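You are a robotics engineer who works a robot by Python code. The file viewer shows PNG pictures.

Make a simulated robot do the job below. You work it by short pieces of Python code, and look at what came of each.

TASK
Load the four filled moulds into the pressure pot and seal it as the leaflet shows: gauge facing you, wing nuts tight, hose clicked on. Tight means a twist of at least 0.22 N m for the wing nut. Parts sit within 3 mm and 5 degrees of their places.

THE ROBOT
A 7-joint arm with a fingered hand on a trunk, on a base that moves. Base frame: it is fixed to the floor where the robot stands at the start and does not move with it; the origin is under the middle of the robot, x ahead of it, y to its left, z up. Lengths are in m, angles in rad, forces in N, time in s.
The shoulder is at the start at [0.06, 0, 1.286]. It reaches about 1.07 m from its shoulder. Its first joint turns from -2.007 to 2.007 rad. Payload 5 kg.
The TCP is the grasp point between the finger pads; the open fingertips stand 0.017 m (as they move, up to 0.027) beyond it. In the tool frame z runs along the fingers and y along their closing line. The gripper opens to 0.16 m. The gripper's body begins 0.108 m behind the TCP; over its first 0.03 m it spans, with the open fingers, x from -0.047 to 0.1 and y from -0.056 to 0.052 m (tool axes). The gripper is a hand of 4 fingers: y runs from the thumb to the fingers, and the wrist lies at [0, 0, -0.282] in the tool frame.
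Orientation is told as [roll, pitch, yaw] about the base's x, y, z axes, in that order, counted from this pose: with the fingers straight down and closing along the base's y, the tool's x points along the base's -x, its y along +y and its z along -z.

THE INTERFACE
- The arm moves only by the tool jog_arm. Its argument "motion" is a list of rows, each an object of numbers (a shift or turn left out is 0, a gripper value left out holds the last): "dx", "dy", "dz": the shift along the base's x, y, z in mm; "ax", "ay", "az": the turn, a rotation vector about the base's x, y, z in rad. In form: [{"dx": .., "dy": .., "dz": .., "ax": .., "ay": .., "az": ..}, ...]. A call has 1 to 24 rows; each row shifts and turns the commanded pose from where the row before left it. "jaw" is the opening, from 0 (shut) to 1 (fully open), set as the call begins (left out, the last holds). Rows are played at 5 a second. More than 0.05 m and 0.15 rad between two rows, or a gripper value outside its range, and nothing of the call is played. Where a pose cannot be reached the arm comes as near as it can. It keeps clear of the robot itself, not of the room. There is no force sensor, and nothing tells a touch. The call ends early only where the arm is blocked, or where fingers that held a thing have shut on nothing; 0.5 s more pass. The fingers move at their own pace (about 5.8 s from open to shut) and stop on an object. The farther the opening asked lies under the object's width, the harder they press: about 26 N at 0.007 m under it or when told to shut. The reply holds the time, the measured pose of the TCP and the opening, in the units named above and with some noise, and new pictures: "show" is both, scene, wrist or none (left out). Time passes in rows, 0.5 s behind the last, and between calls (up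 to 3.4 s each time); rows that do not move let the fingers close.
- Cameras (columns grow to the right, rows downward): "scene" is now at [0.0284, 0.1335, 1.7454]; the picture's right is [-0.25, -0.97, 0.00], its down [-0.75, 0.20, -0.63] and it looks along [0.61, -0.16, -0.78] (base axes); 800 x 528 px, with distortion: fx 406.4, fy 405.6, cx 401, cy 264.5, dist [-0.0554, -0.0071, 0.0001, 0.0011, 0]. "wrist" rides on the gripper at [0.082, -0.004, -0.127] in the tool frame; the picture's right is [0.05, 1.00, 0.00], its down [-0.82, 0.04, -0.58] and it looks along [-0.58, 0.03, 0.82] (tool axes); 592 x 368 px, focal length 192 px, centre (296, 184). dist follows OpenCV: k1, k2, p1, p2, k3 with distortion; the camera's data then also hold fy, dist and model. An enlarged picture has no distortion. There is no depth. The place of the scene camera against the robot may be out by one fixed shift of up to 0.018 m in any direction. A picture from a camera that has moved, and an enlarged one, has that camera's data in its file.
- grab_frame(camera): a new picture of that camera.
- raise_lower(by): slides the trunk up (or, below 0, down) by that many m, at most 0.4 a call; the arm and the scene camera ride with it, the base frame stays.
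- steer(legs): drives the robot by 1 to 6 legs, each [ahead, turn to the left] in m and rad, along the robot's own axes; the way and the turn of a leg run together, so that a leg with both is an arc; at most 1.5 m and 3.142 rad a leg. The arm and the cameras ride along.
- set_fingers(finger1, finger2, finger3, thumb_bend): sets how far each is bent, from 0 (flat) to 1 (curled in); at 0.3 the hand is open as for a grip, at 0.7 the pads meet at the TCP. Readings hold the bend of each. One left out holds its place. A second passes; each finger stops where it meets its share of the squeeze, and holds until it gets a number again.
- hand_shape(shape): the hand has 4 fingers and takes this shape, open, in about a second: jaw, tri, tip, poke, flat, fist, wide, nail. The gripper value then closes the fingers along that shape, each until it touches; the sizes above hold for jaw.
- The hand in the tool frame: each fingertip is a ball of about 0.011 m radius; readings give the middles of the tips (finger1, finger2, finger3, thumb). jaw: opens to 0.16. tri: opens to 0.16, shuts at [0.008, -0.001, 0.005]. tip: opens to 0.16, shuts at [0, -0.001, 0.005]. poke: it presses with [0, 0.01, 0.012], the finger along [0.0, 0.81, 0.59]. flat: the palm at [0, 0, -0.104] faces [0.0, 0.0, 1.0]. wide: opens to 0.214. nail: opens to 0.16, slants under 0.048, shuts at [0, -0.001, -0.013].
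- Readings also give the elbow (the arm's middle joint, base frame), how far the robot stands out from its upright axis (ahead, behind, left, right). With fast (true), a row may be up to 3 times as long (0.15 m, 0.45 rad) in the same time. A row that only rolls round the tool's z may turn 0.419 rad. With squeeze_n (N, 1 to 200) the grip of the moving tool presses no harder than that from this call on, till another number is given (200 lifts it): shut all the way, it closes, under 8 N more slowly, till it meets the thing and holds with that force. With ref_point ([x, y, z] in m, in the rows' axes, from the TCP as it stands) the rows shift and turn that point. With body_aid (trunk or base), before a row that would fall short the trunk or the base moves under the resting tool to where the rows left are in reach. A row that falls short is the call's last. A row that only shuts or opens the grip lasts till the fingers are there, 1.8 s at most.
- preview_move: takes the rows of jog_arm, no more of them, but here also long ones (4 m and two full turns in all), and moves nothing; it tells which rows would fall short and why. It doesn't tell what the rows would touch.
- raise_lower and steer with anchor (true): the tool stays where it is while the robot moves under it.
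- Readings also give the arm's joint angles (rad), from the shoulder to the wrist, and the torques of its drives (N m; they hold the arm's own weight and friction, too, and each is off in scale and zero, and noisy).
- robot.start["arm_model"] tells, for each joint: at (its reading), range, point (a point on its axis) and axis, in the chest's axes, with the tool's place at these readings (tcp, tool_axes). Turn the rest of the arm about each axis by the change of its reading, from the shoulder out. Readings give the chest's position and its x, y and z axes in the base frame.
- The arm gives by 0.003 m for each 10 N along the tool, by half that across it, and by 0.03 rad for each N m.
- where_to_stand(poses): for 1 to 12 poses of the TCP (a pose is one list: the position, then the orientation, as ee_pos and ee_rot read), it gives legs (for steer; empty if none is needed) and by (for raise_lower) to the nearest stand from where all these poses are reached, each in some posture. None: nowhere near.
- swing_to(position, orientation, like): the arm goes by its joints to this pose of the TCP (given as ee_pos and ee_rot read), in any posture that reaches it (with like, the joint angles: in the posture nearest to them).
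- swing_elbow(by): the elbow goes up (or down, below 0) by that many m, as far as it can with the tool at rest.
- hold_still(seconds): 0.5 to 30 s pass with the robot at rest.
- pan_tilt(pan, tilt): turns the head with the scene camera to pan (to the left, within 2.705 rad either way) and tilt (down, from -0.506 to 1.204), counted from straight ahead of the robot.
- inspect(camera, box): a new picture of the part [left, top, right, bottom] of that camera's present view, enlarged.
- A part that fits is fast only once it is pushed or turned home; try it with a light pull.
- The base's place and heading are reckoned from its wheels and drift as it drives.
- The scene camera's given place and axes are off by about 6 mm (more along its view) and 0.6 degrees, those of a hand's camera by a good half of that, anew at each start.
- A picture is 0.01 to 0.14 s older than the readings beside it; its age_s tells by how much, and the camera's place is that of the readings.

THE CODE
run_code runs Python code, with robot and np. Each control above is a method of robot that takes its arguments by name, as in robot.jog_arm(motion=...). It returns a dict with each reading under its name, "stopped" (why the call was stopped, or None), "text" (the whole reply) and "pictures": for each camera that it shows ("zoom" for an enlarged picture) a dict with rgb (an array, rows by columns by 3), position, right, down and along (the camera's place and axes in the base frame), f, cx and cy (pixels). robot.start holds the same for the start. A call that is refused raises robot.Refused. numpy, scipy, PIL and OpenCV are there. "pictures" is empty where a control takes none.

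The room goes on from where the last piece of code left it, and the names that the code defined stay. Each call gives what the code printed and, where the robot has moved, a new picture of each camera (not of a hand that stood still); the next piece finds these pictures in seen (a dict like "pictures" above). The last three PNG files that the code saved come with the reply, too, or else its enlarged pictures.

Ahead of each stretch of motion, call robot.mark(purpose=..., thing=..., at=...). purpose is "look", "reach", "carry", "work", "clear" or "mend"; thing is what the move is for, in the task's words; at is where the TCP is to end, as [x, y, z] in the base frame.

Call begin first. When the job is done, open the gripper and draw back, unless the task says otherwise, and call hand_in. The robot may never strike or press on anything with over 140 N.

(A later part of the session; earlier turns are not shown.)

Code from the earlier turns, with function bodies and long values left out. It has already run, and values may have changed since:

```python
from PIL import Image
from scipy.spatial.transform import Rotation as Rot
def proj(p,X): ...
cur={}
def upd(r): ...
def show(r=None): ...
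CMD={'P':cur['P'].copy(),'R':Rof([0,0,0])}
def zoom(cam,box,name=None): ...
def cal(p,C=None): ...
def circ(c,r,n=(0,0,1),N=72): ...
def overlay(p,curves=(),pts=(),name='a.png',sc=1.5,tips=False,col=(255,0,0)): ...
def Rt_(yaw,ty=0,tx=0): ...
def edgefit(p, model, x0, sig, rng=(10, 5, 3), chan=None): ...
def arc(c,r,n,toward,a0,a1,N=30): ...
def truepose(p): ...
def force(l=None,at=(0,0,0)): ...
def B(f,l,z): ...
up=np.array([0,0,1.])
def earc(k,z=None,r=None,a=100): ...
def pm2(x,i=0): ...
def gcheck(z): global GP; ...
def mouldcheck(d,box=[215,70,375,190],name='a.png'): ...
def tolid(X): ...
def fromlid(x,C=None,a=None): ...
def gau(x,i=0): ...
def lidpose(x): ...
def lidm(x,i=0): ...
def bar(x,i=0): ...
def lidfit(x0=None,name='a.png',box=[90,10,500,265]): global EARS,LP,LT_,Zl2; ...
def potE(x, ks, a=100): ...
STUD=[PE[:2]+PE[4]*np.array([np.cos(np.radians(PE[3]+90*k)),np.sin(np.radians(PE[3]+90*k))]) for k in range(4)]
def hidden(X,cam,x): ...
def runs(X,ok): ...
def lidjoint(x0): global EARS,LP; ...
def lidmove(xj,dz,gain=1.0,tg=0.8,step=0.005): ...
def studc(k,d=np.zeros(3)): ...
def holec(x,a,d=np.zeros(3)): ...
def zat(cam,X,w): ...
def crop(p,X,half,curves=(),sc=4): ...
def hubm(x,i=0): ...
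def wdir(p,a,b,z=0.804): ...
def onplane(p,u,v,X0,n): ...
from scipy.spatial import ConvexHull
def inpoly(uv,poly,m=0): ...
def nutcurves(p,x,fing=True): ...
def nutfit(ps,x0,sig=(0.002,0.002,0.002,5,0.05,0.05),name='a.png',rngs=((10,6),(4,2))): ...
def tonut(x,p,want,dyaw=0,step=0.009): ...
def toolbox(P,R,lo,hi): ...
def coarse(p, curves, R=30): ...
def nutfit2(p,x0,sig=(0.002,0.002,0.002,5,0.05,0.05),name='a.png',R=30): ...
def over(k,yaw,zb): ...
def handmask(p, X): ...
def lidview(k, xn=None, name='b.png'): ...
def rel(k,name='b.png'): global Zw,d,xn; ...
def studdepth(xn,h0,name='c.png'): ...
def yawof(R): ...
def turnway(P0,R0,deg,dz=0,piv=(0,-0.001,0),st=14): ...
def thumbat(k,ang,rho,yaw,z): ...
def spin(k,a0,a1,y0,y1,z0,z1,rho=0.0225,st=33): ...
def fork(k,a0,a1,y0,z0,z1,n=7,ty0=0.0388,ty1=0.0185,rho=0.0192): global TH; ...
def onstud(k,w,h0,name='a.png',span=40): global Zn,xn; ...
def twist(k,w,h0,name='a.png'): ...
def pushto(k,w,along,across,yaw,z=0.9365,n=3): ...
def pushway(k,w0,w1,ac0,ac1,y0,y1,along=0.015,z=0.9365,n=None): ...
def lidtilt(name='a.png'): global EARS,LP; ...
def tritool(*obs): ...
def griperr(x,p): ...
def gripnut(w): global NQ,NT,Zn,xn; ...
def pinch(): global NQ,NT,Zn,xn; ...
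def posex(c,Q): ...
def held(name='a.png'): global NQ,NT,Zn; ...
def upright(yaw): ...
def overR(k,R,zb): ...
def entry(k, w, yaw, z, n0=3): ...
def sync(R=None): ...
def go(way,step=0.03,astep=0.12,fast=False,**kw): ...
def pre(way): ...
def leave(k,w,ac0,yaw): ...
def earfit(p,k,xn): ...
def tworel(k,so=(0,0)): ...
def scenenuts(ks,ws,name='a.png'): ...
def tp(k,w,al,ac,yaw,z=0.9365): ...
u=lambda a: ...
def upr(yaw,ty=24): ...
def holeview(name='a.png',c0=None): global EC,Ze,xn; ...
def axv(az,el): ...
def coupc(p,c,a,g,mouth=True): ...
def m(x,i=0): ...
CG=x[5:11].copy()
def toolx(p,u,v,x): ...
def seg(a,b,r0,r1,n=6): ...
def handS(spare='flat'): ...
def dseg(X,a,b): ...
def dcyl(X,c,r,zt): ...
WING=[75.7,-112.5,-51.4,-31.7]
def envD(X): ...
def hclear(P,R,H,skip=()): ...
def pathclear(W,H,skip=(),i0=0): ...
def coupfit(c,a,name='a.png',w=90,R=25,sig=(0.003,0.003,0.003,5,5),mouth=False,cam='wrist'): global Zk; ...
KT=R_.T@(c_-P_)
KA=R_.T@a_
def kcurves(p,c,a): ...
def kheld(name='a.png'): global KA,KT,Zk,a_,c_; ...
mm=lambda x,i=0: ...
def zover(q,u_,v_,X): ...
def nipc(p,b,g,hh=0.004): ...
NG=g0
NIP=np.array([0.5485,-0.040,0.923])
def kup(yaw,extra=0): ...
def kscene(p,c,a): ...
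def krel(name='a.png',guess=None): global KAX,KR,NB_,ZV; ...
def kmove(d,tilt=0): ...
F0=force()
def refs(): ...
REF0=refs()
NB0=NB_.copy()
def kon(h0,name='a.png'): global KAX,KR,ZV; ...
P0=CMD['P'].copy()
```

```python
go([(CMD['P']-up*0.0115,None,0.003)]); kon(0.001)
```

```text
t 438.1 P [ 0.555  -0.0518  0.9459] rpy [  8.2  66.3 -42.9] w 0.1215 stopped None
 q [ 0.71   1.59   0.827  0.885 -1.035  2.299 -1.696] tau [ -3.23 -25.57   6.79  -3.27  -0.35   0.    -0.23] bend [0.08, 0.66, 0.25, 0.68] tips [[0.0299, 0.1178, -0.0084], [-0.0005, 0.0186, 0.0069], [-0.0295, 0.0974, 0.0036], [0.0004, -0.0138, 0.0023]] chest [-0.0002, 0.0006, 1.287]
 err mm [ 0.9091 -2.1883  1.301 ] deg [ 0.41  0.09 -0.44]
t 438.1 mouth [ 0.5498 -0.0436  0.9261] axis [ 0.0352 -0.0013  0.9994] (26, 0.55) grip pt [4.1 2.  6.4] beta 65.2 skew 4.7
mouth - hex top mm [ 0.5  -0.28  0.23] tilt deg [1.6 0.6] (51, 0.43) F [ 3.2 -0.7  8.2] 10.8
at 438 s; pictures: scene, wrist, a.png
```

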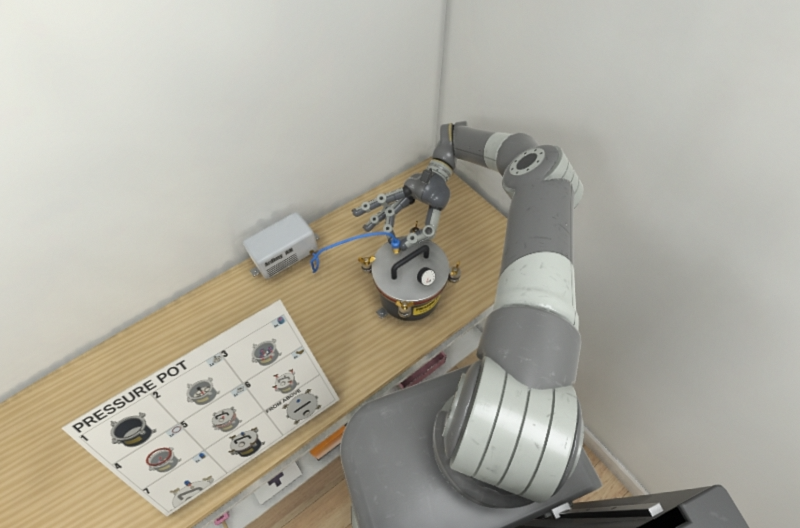

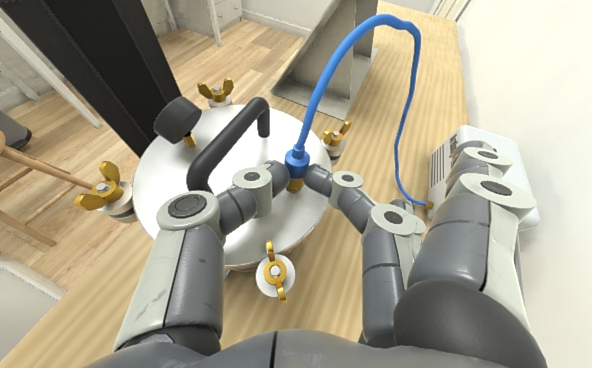

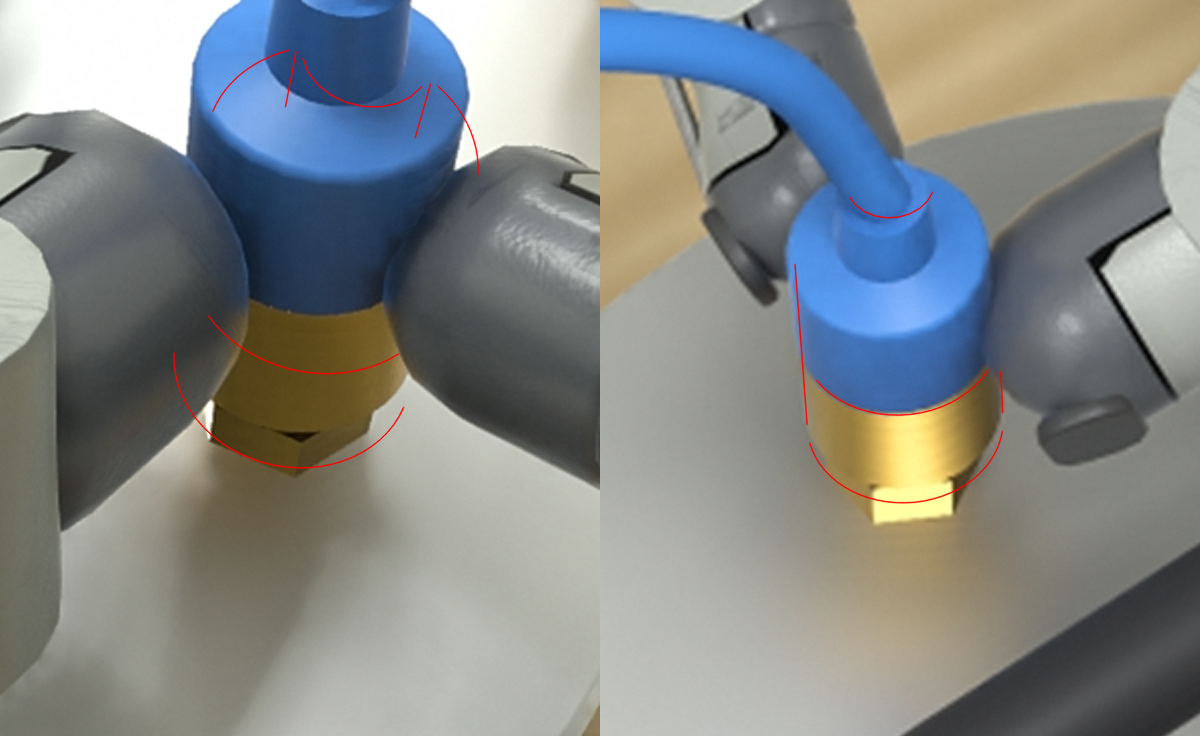

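```python
def kfit2(r0,t0,name='a.png',ks=((3,0))):
    global ZV,KR,KAX,KT,KA,Bv
    Bv=NB0+refs()-REF0; ZV=[zat('wrist',Bv[0]+up*0.02,110),zat('scene',[*NIP[:2],0.935],66)]; fs=[kcurves,kscene]
    ax=lambda x:np.array([x[3],x[4],1])/np.linalg.norm([x[3],x[4],1]); m=lambda x,i=0:fs[i](ZV[i],Bv[i]+x[:3],ax(x)); best=None
    for r_ in r0:
        for t_ in t0:
            x,e=edgefit(ZV,m,np.r_[r_,np.radians(t_)],[0.002]*3+[0.1]*2,rng=(8,5,3,2))
            if best is None or e[0]-50*e[1]>best[1][0]-50*best[1][1]: best=(x,e)
    x,e=best; KR=x[:3]; KAX=ax(x); P_,R_=truepose(ZV[0]); KT=R_.T@(Bv[0]+KR-P_); KA=R_.T@KAX
    print('t',ZV[0]['t'],'mouth - hex top mm',(KR*1000).round(2),'tilt deg',np.degrees(x[3:5]).round(1),e,'F',force()[0]-F0[0],force()[1]); T=[]
    for j in (1,3): print(' tip',j,((P_+R_@np.array(cur['fingertips'][j])-Bv[0])*1000).round(1))
    for i in range(2): overlay(ZV[i],m(x,i),name=name,sc=2); T.append(np.array(Image.open(name)))
    Image.fromarray(np.hstack([T[0][:,250:950],T[1][160:896,450:1150]])).save(name)
kfit2([[0,0,0.003],[0,0,0.0055]],[(-6,4),(-10,6)])
```

```text
t 438.1 mouth - hex top mm [ 0.13 -0.09  4.3 ] tilt deg [-3.8  3.6] (163, 0.32) F [ 3.2 -0.7  8.2] 10.8
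 tip 1 [14.   7.6 19.1]
 tip 3 [ -8.5 -16.2  20. ]
at 438 s; pictures: a.png
```

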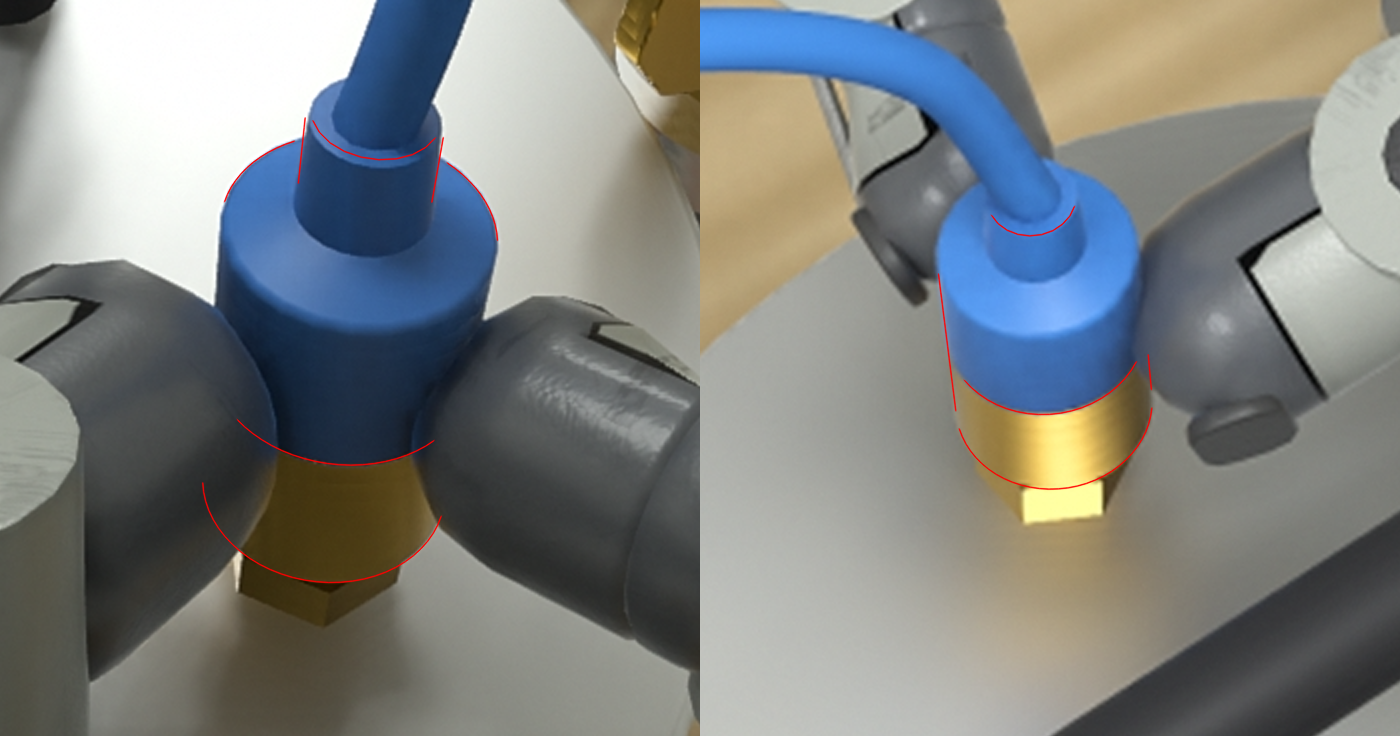

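```python
L1=dict(cur)
go([(CMD['P']+up*0.005+u(-43)*0.0015,None,0.0025)]); kfit2([[0,0,0.0043],[0,0,0.007]],[(-3.8,3.6),(0,0)])
```

```text
t 439.2 P [ 0.5554 -0.0513  0.9485] rpy [  7.7  66.1 -43.2] w 0.1202 stopped None
 q [ 0.71   1.583  0.826  0.887 -1.035  2.3   -1.696] tau [ -2.78 -29.62   9.4   -3.54   1.32   2.16  -0.33] bend [0.08, 0.67, 0.25, 0.69] tips [[0.0299, 0.1178, -0.0084], [-0.0006, 0.0169, 0.0063], [-0.0295, 0.0974, 0.0036], [0.0006, -0.0131, 0.0033]] chest [-0.0003, 0.0007, 1.2864]
 err mm [ 0.2121 -0.6653 -1.099 ] deg [ 0.12  0.05 -0.37]
t 439.2 mouth - hex top mm [ 0.16 -0.11  4.38] tilt deg [-4.8  5. ] (154, 0.28) F [ 3.2 -0.2 -1.7] 11.7
 tip 1 [14.   5.  21.4]
 tip 3 [ -7.7 -16.   22.1]
at 439 s; pictures: scene, wrist, a.png
```

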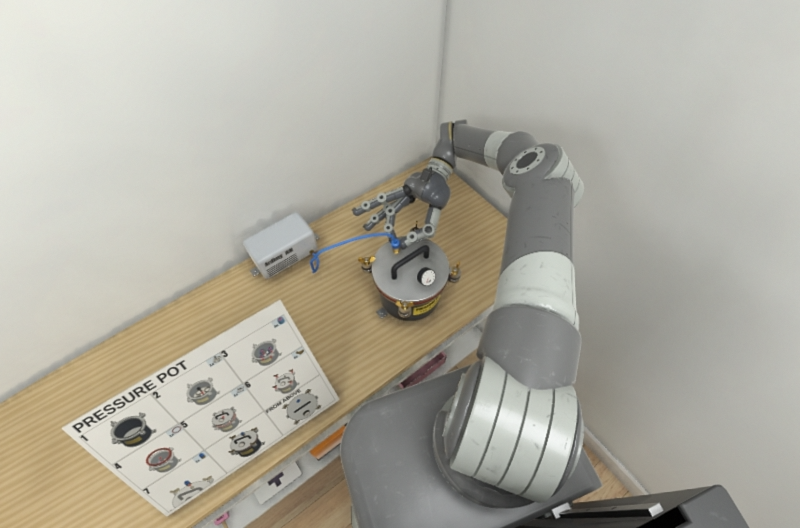

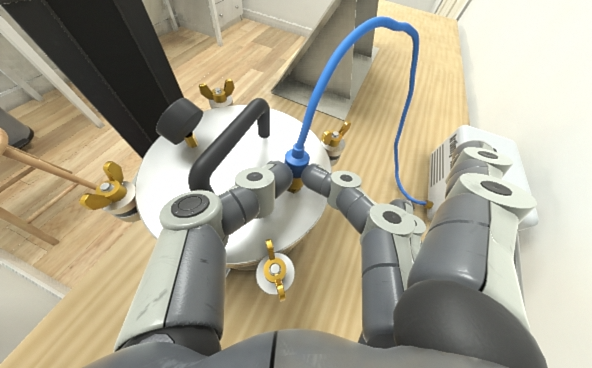

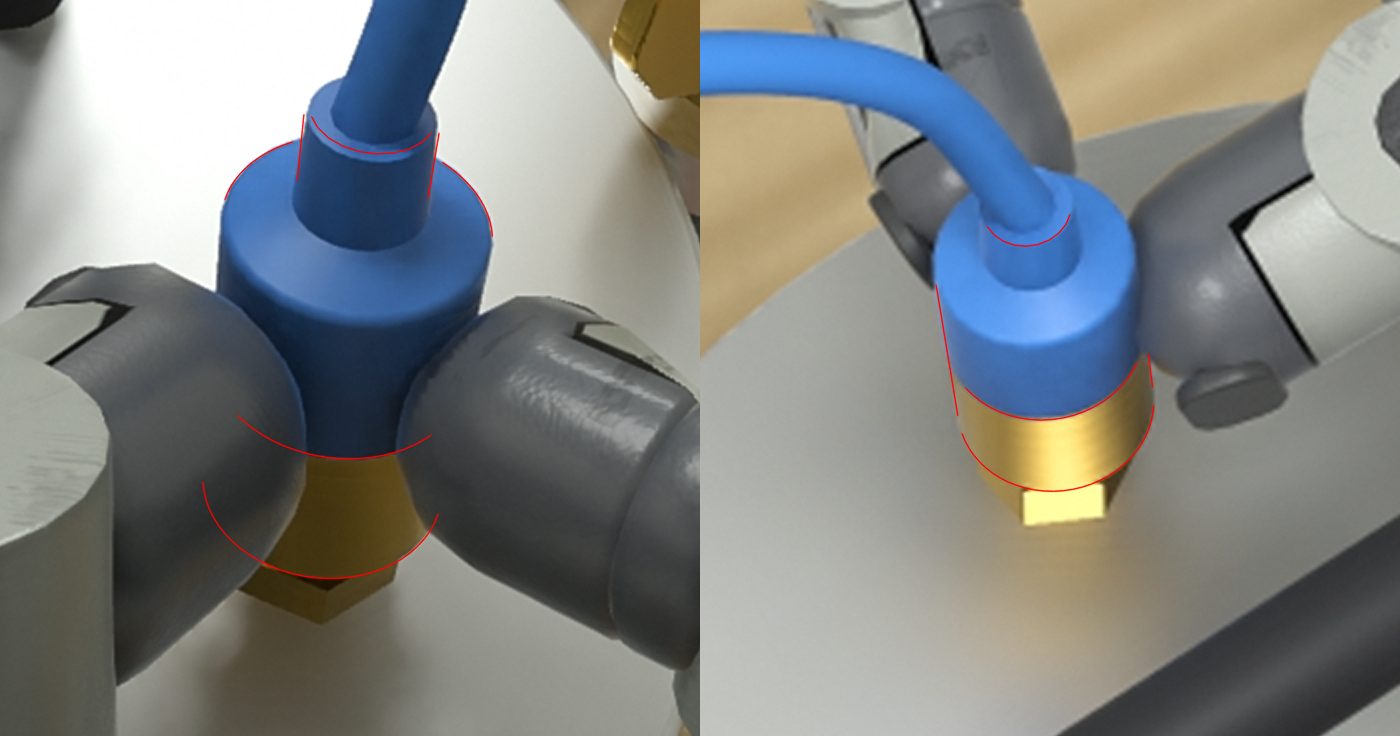

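```python
robot.mark(purpose='mend',thing='hose coupler',at=[0.551,-0.045,0.952])
r=robot.set_fingers(finger2=0.648,thumb_bend=0.662); upd(r); show(); kfit2([[0,0,0.0043],[0,0,0.007]],[(-4.8,5),(0,0)])
```

```text
t 440.6 P [ 0.5551 -0.0538  0.9495] rpy [  8.   66.1 -42.9] w 0.1275 stopped None
 q [ 0.71   1.583  0.827  0.888 -1.035  2.3   -1.698] tau [ -2.73 -29.23   9.66  -4.35   1.25   1.55  -0.26] bend [0.08, 0.64, 0.25, 0.66] tips [[0.0299, 0.1178, -0.0084], [-0.0004, 0.0233, 0.0064], [-0.0295, 0.0974, 0.0036], [0.0003, -0.0214, 0.0034]] chest [-0.0007, 0.0007, 1.2864]
t 440.6 mouth - hex top mm [ 0.14 -0.19  4.54] tilt deg [-4.   6.2] (169, 0.29) F [ 0.3 -0.3  0.5] 10.5
 tip 1 [18.3  9.6 22.3]
 tip 3 [-14.4 -21.   21.6]
at 441 s; pictures: scene, wrist, a.png
```

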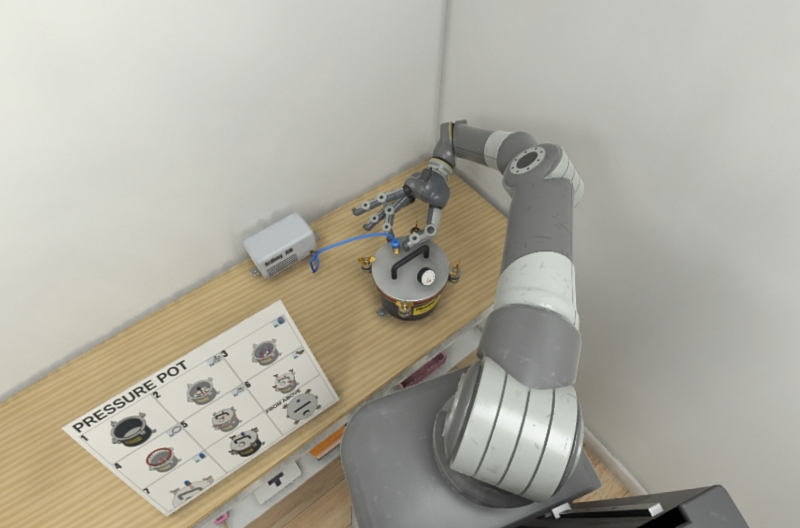

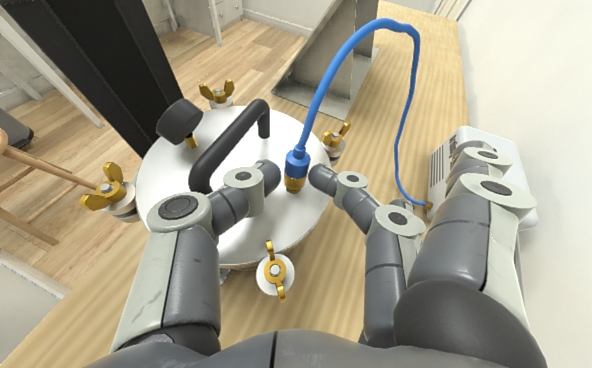

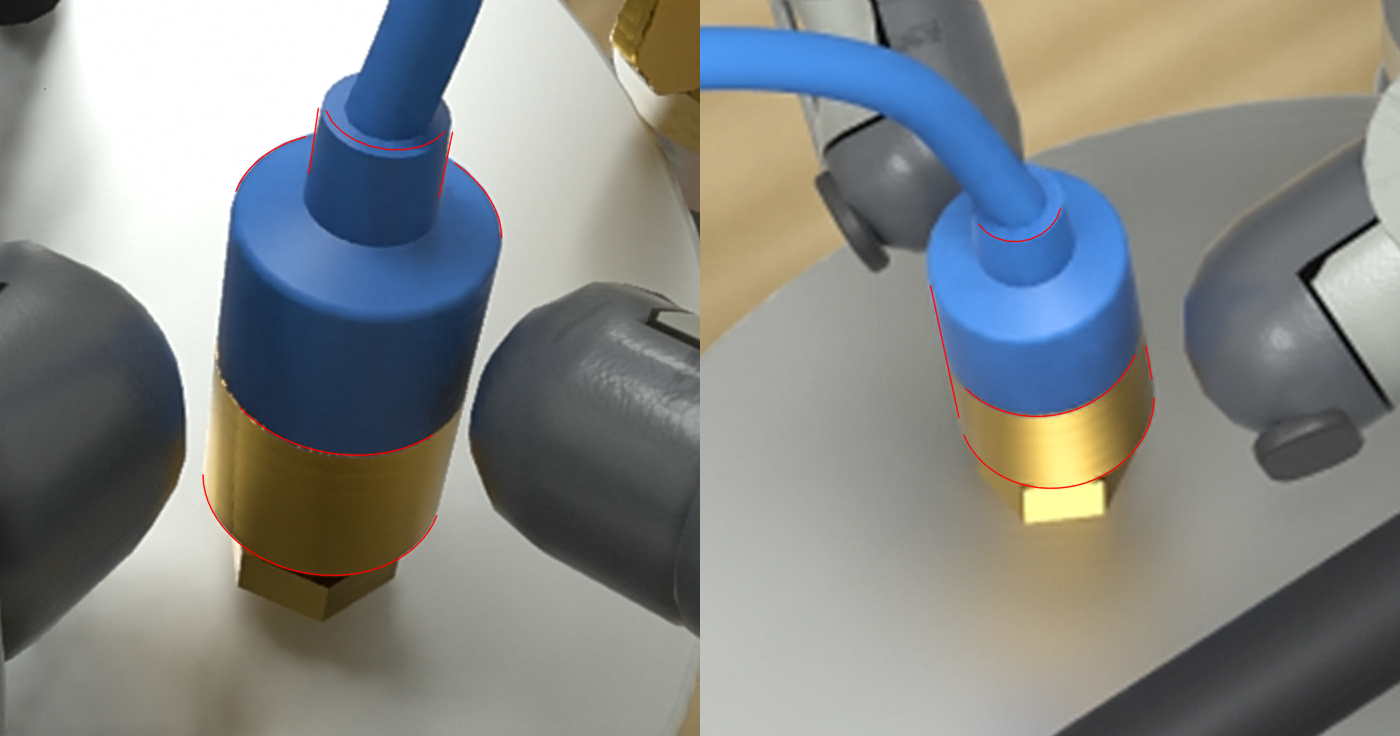

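```python
RU=Rt_(-49,63); Qk=Rot.from_rotvec(np.cross(up,KAX)).as_matrix(); Rg=Qk@RU; GK=np.array([0.0,0.001,0.0033])
P_,R_=truepose(ZV[0]); X=Bv[0]+KR+KAX*0.0235; Pg=CMD['P']+(X-Rg@GK)-P_; print(Pg-CMD['P'],hclear(Pg,Rg,handS('both')))
go([(Pg,Rg,0.005,0.1)]); kfit2([KR],[np.degrees(KAX[:2]/KAX[2])])
def kerr():
    s=(GK-KT)@KA; e=KT+KA*s-GK; f=np.cross([0,1,0],KA); f*=np.sign(f[2]); print('pinch at',round(s*1000,1),'mm; axis beyond pinch',round(e@f*1000,1),'side',round(e[1]*1000,1),'beta',round(np.degrees(np.arctan2(KA[0],-KA[2])),1),'skew',round(np.degrees(np.arcsin(KA[1])),1)); return e
e=kerr()
```

```text
[-0.0044  0.0094  0.0058] [(13.4, 'th', 'handle'), (23.7, 'f2', 'lid')]
t 441.5 P [ 0.5509 -0.0415  0.9545] rpy [ -1.3  55.9 -50.4] w 0.1276 stopped None
 q [ 0.759  1.454  0.86   1.122 -0.962  1.995 -1.398] tau [ -3.29 -28.45  11.55  -4.02   1.39   1.28  -0.15] bend [0.08, 0.64, 0.25, 0.66] tips [[0.0299, 0.1178, -0.0084], [-0.0004, 0.0233, 0.0064], [-0.0295, 0.0974, 0.0036], [0.0003, -0.0214, 0.0034]] chest [-0.0008, 0.0007, 1.2864]
 err mm [ 0.1457 -0.308  -0.897 ] deg [ 0.28 -0.12 -0.27]
t 441.5 mouth - hex top mm [-0.06  0.44  5.23] tilt deg [-2.4  6.8] (129, 0.37) F [ 0.3 -1.2 -0.1] 9.1
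 tip 1 [14.5 19.8 25.4]
 tip 3 [-18.1 -10.9  28.3]
pinch at 22.7 mm; axis beyond pinch -0.2 side -0.3 beta 62.6 skew 1.8
at 442 s; pictures: scene, wrist, a.png
```

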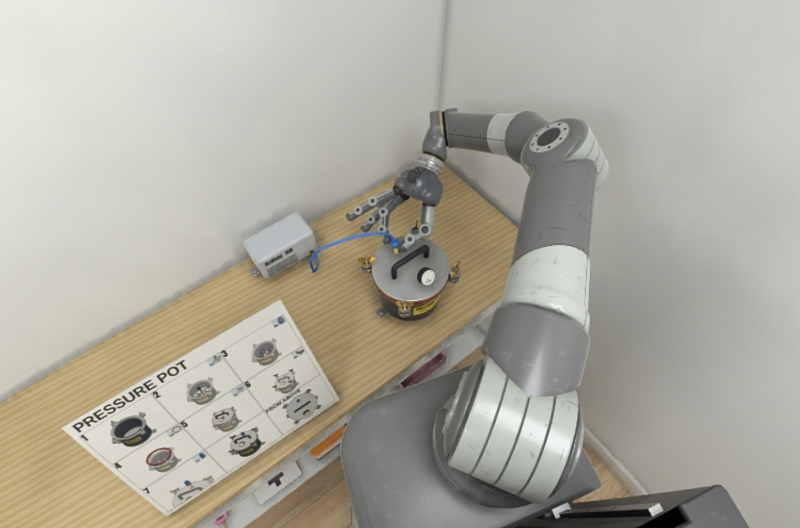

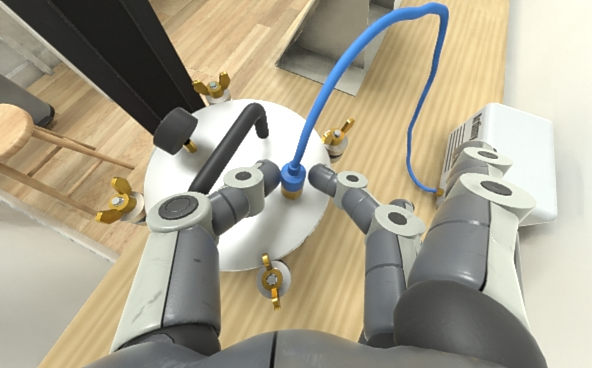

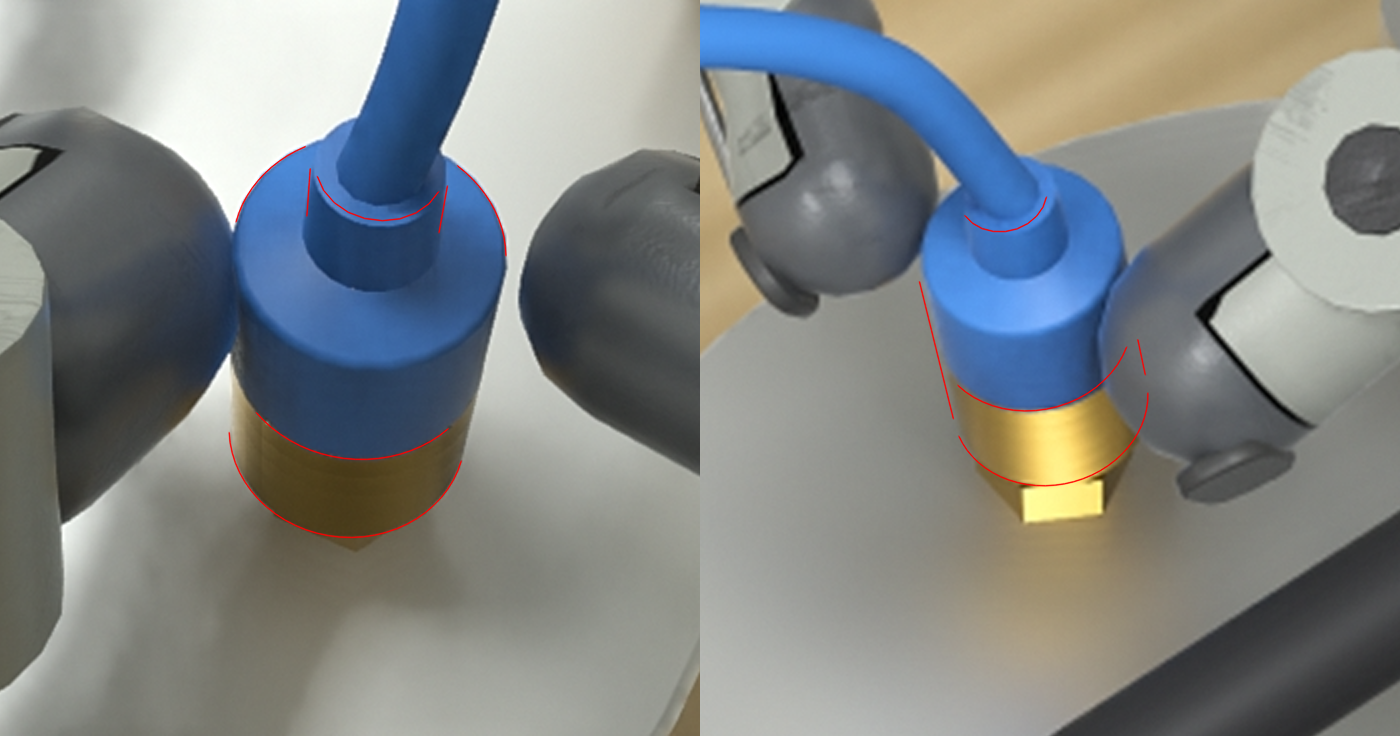

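```python
r=robot.set_fingers(finger2=0.76,thumb_bend=0.76); upd(r); show(); kfit2([KR],[np.degrees(KAX[:2]/KAX[2])],'b.png'); e=kerr()
go([(*kmove([-KR[0],-KR[1],0],1),0.005,0.07)]); kfit2([KR*[0,0,1]],[(0,0),(-1,2)]); e=kerr()
```

```text
t 442.6 P [ 0.5492 -0.0438  0.9542] rpy [ -1.7  55.9 -51. ] w 0.12 stopped None
 q [ 0.761  1.452  0.859  1.126 -0.963  1.997 -1.396] tau [ -5.04 -29.68  13.55  -5.4    2.34   1.07  -0.31] bend [0.08, 0.64, 0.25, 0.68] tips [[0.0299, 0.1178, -0.0084], [0.0004, 0.0232, 0.006], [-0.0295, 0.0974, 0.0036], [0.0005, -0.013, 0.0018]] chest [-0.001, -0.0013, 1.2882]
t 442.6 mouth - hex top mm [-0.16 -0.11  5.69] tilt deg [-1.4  9.1] (84, 0.49) F [-4.9 -3.4 -1.1] 10.5
 tip 1 [12.5 17.9 26.1]
 tip 3 [-12.8  -8.2  29.2]
pinch at 22.0 mm; axis beyond pinch 0.0 side 2.7 beta 63.8 skew 3.8
t 443.7 P [ 0.5501 -0.0466  0.953 ] rpy [  8.5  63.4 -42. ] w 0.119 stopped None
 q [ 0.749  1.536  0.845  1.    -0.981  2.168 -1.6  ] tau [ -5.08 -29.76  13.15  -5.53   2.45   1.23  -0.37] bend [0.08, 0.63, 0.25, 0.68] tips [[0.0299, 0.1178, -0.0084], [-0.0003, 0.0256, 0.0073], [-0.0295, 0.0974, 0.0036], [-0.0001, -0.0113, 0.0006]] chest [-0.0012, -0.0014, 1.2883]
 err mm [-1.3992 -1.7936 -1.9909] deg [ 0.15  0.14 -0.38]
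t 443.7 mouth - hex top mm [ 0.96 -0.11  5.25] tilt deg [-4.1  5.1] (80, 0.57) F [-6.4 -3.4  0.3] 11.4
 tip 1 [14.3 17.4 26.1]
 tip 3 [-10.2 -11.   26.8]
pinch at 21.3 mm; axis beyond pinch 1.1 side 3.2 beta 70.3 skew 3.9
at 444 s; pictures: scene, wrist, b.png, a.png
```

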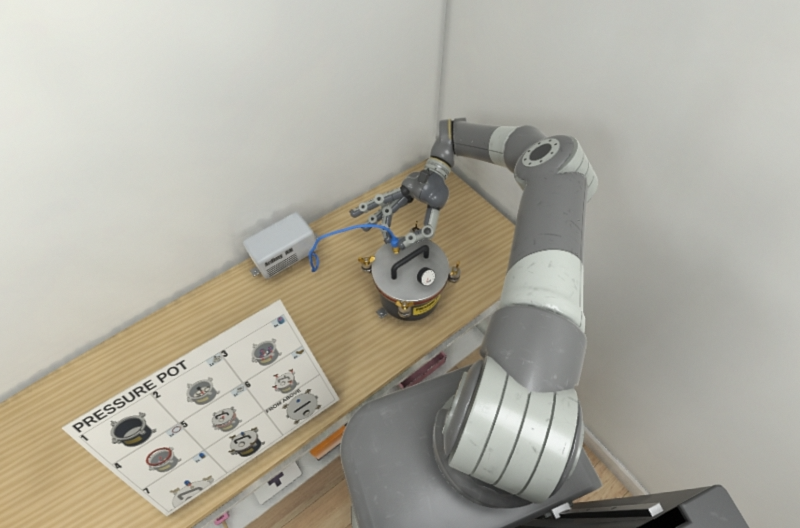

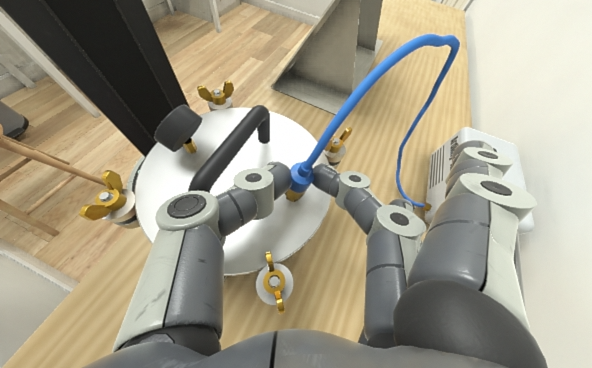

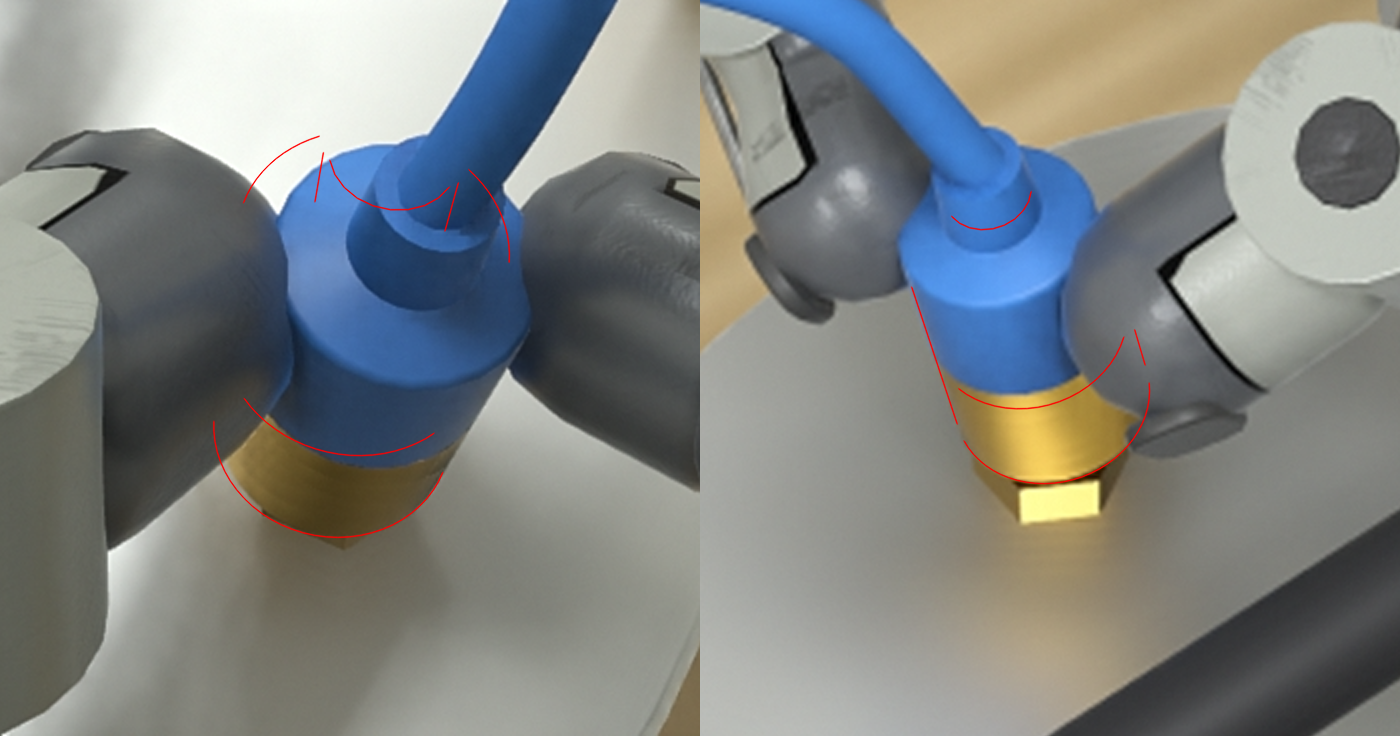

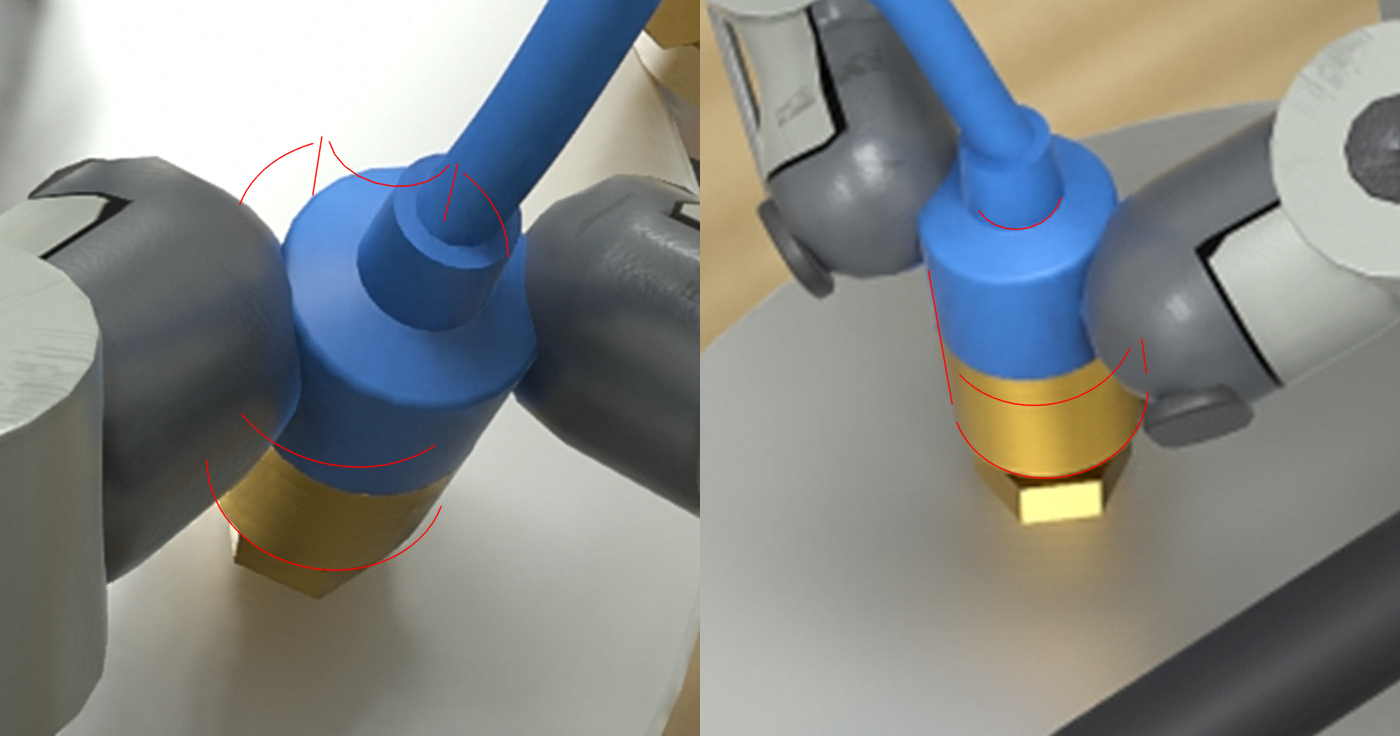

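```python
G9=[(a,b) for a in (-4,2,8,13) for b in (-3,3,8)]
kfit2([[0,0,0.0065]],[(9,3),(12,5),(8,7)],'b.png'); e=kerr()
r=robot.set_fingers(finger2=0.76,thumb_bend=0.705); upd(r); show(); kfit2([[0,0,0.0065]],G9); e=kerr()
```

```text
t 443.7 mouth - hex top mm [-0.1   0.09  5.07] tilt deg [7.1 3.3] (143, 0.3) F [-6.4 -3.4  0.3] 11.4
 tip 1 [14.3 17.4 26. ]
 tip 3 [-10.2 -11.   26.8]
pinch at 20.9 mm; axis beyond pinch -1.2 side 5.2 beta 61.6 skew 11.2
t 444.8 P [ 0.5516 -0.0462  0.9557] rpy [  8.5  63.4 -42. ] w 0.1212 stopped None
 q [ 0.745  1.534  0.845  0.995 -0.981  2.173 -1.604] tau [ -4.07 -27.71  11.69  -3.95   1.82   0.76  -0.29] bend [0.08, 0.63, 0.25, 0.7] tips [[0.0299, 0.1178, -0.0084], [0.0001, 0.0229, 0.007], [-0.0295, 0.0974, 0.0036], [0.0, -0.0139, 0.0057]] chest [-0.0011, -0.0013, 1.2882]
t 444.8 mouth - hex top mm [-0.04 -0.07  4.84] tilt deg [1.4 6.8] (138, 0.27) F [-3.6 -3.8  3.2] 11.2
 tip 1 [13.  15.5 27.6]
 tip 3 [-14.2  -9.2  25.6]
pinch at 22.5 mm; axis beyond pinch 1.7 side 4.1 beta 68.2 skew 9.3
at 445 s; pictures: scene, wrist, b.png, a.png
```

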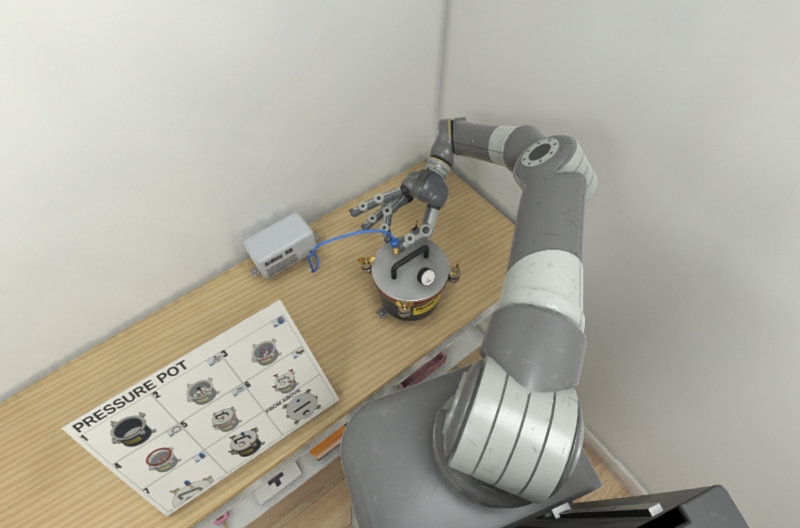

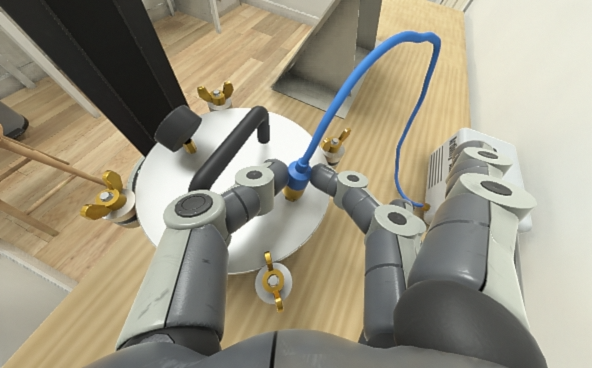

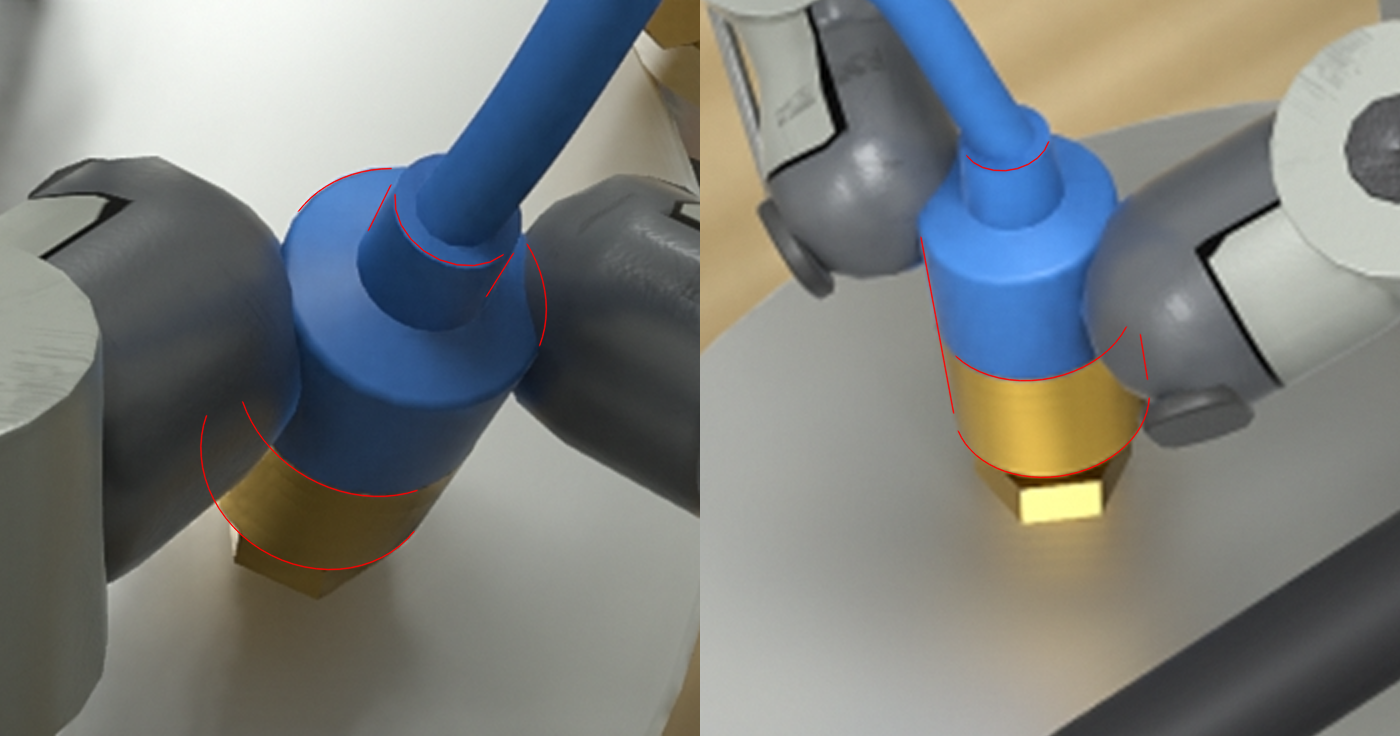

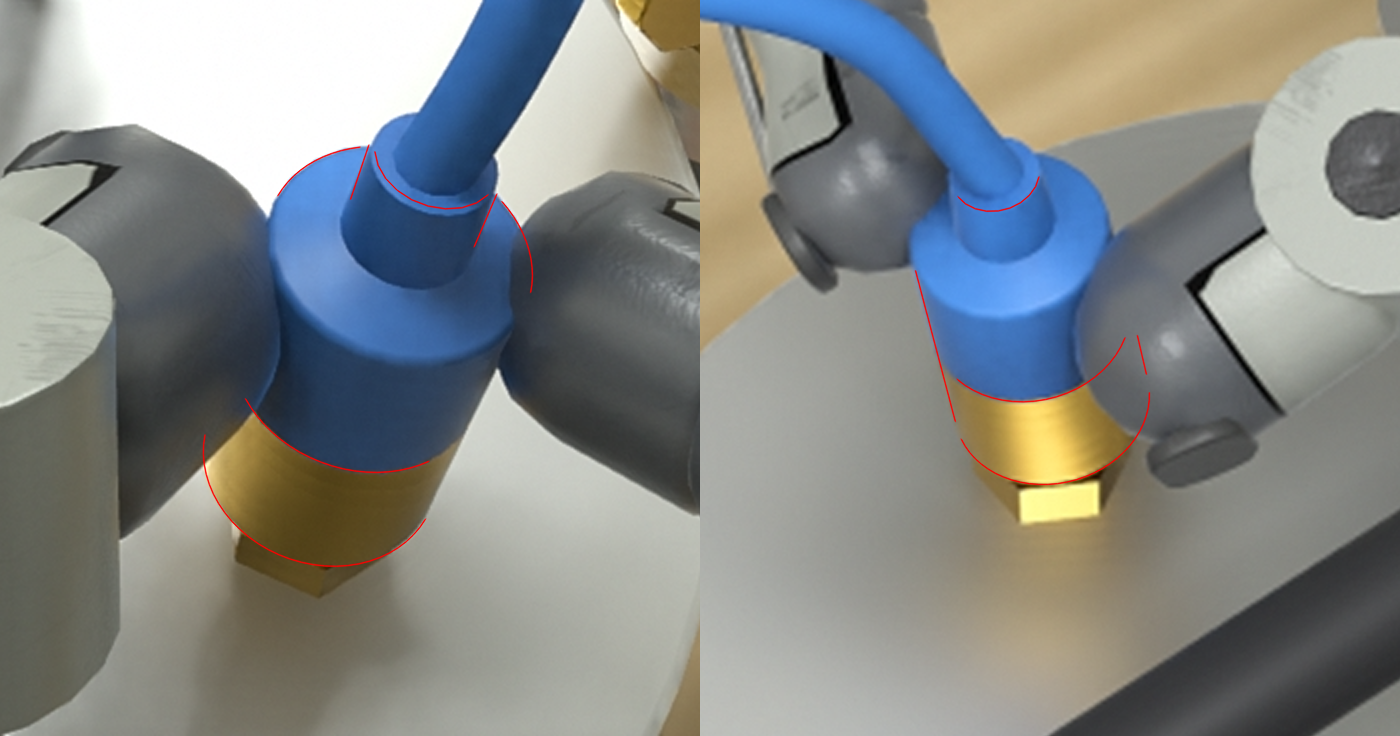

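```python
PP=KT+KA*0.0225; M=CMD['P']+CMD['R']@PP+[-0.002,-0.0042,0.0]; RU=Rt_(-49,64)
go([(M-RU@PP,RU,0.003,0.07)]); kfit2([[0,0,0.005]],[(0,0),(2,3),(-3,-3),(-3,3),(3,-3)]); e=kerr()
```

```text
t 445.7 P [ 0.5511 -0.0476  0.9544] rpy [  0.5  64.2 -49. ] w 0.12 stopped None
 q [ 0.712  1.536  0.815  0.956 -1.007  2.236 -1.607] tau [ -2.52 -28.61   8.55  -4.64   0.41   0.67  -0.26] bend [0.08, 0.63, 0.25, 0.7] tips [[0.0299, 0.1178, -0.0084], [-0.0011, 0.0246, 0.007], [-0.0295, 0.0974, 0.0036], [-0.0002, -0.0132, 0.0049]] chest [-0.0007, -0.0008, 1.2882]
 err mm [ 1.4522  1.3353 -0.8906] deg [ 0.3  -0.   -0.46]
t 445.7 mouth - hex top mm [-0.06  0.05  4.73] tilt deg [1.1 2.6] (157, 0.45) F [0.4 1.  3.5] 11.4
 tip 1 [14.4 15.3 24.9]
 tip 3 [-13.3 -10.5  26.5]
pinch at 22.5 mm; axis beyond pinch 1.2 side 3.7 beta 65.6 skew 2.8
at 446 s; pictures: scene, wrist, a.png
```

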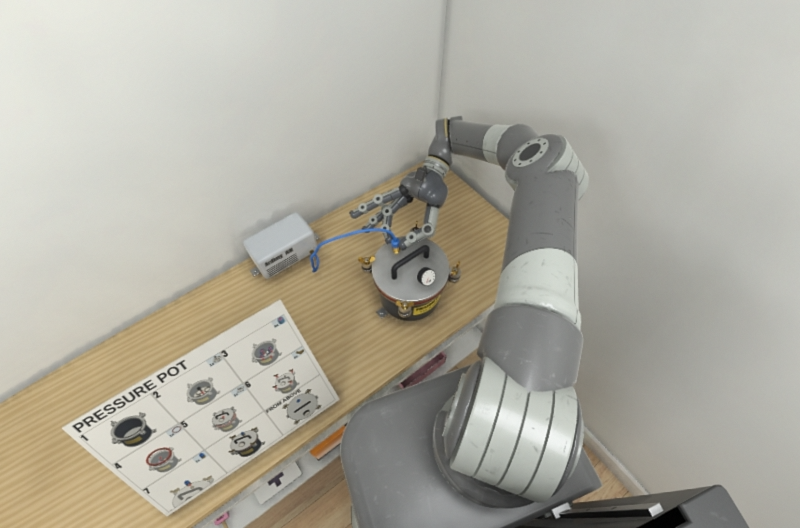

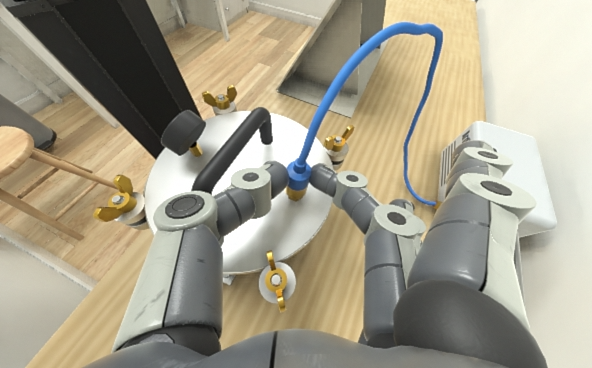

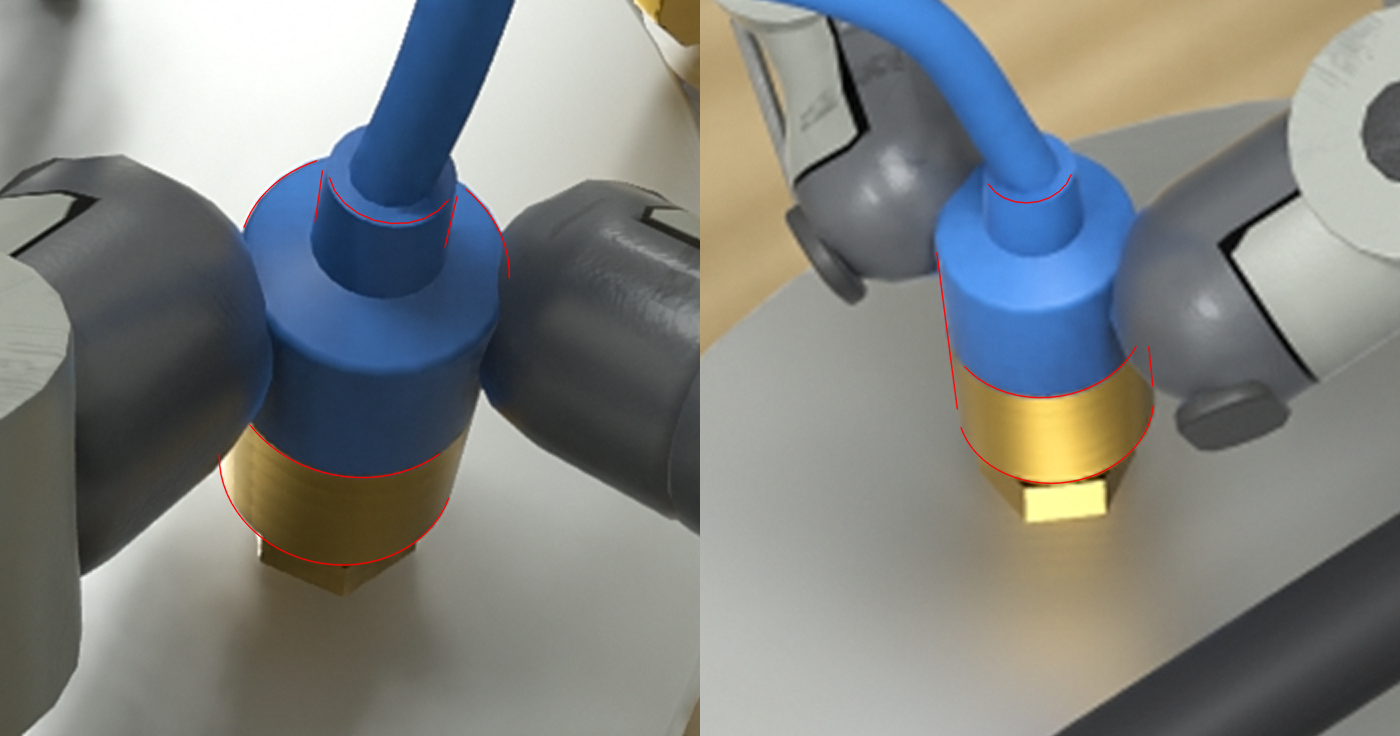

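```python
robot.mark(purpose='work',thing='hose coupler',at=[0.550,-0.049,0.948])
P0=CMD['P'].copy(); go([(P0+[-0.0005,-0.0011,-0.001],None),(P0+[-0.0007,-0.0009,-0.0055],None,0.0025)]); kfit2([[0,0,0.0045],[0,0,0.001]],[(0,0),(2,2),(-2,2)]); e=kerr()
```

```text
t 447.3 P [ 0.5498 -0.049   0.953 ] rpy [  0.6  64.3 -49. ] w 0.1197 stopped None
 q [ 0.712  1.541  0.81   0.948 -1.009  2.244 -1.618] tau [ -3.93 -23.66   6.86  -3.6   -0.58  -1.18  -0.21] bend [0.08, 0.63, 0.25, 0.7] tips [[0.0299, 0.1178, -0.0084], [0.0003, 0.0254, 0.0076], [-0.0295, 0.0974, 0.0036], [0.0, -0.0125, 0.0067]] chest [-0.0015, -0.0012, 1.2884]
 err mm [0.8522 0.8353 3.2094] deg [ 0.44  0.02 -0.61]
t 447.3 mouth - hex top mm [ 0.06 -0.07  4.19] tilt deg [-2.2  6. ] (154, 0.32) F [ 0.4 -2.5 13.3] 10.5
 tip 1 [13.3 14.1 25.4]
 tip 3 [-14.9 -11.2  25.4]
pinch at 22.2 mm; axis beyond pinch 4.2 side 6.0 beta 70.4 skew 2.5
at 447 s; pictures: scene, wrist, a.png
```

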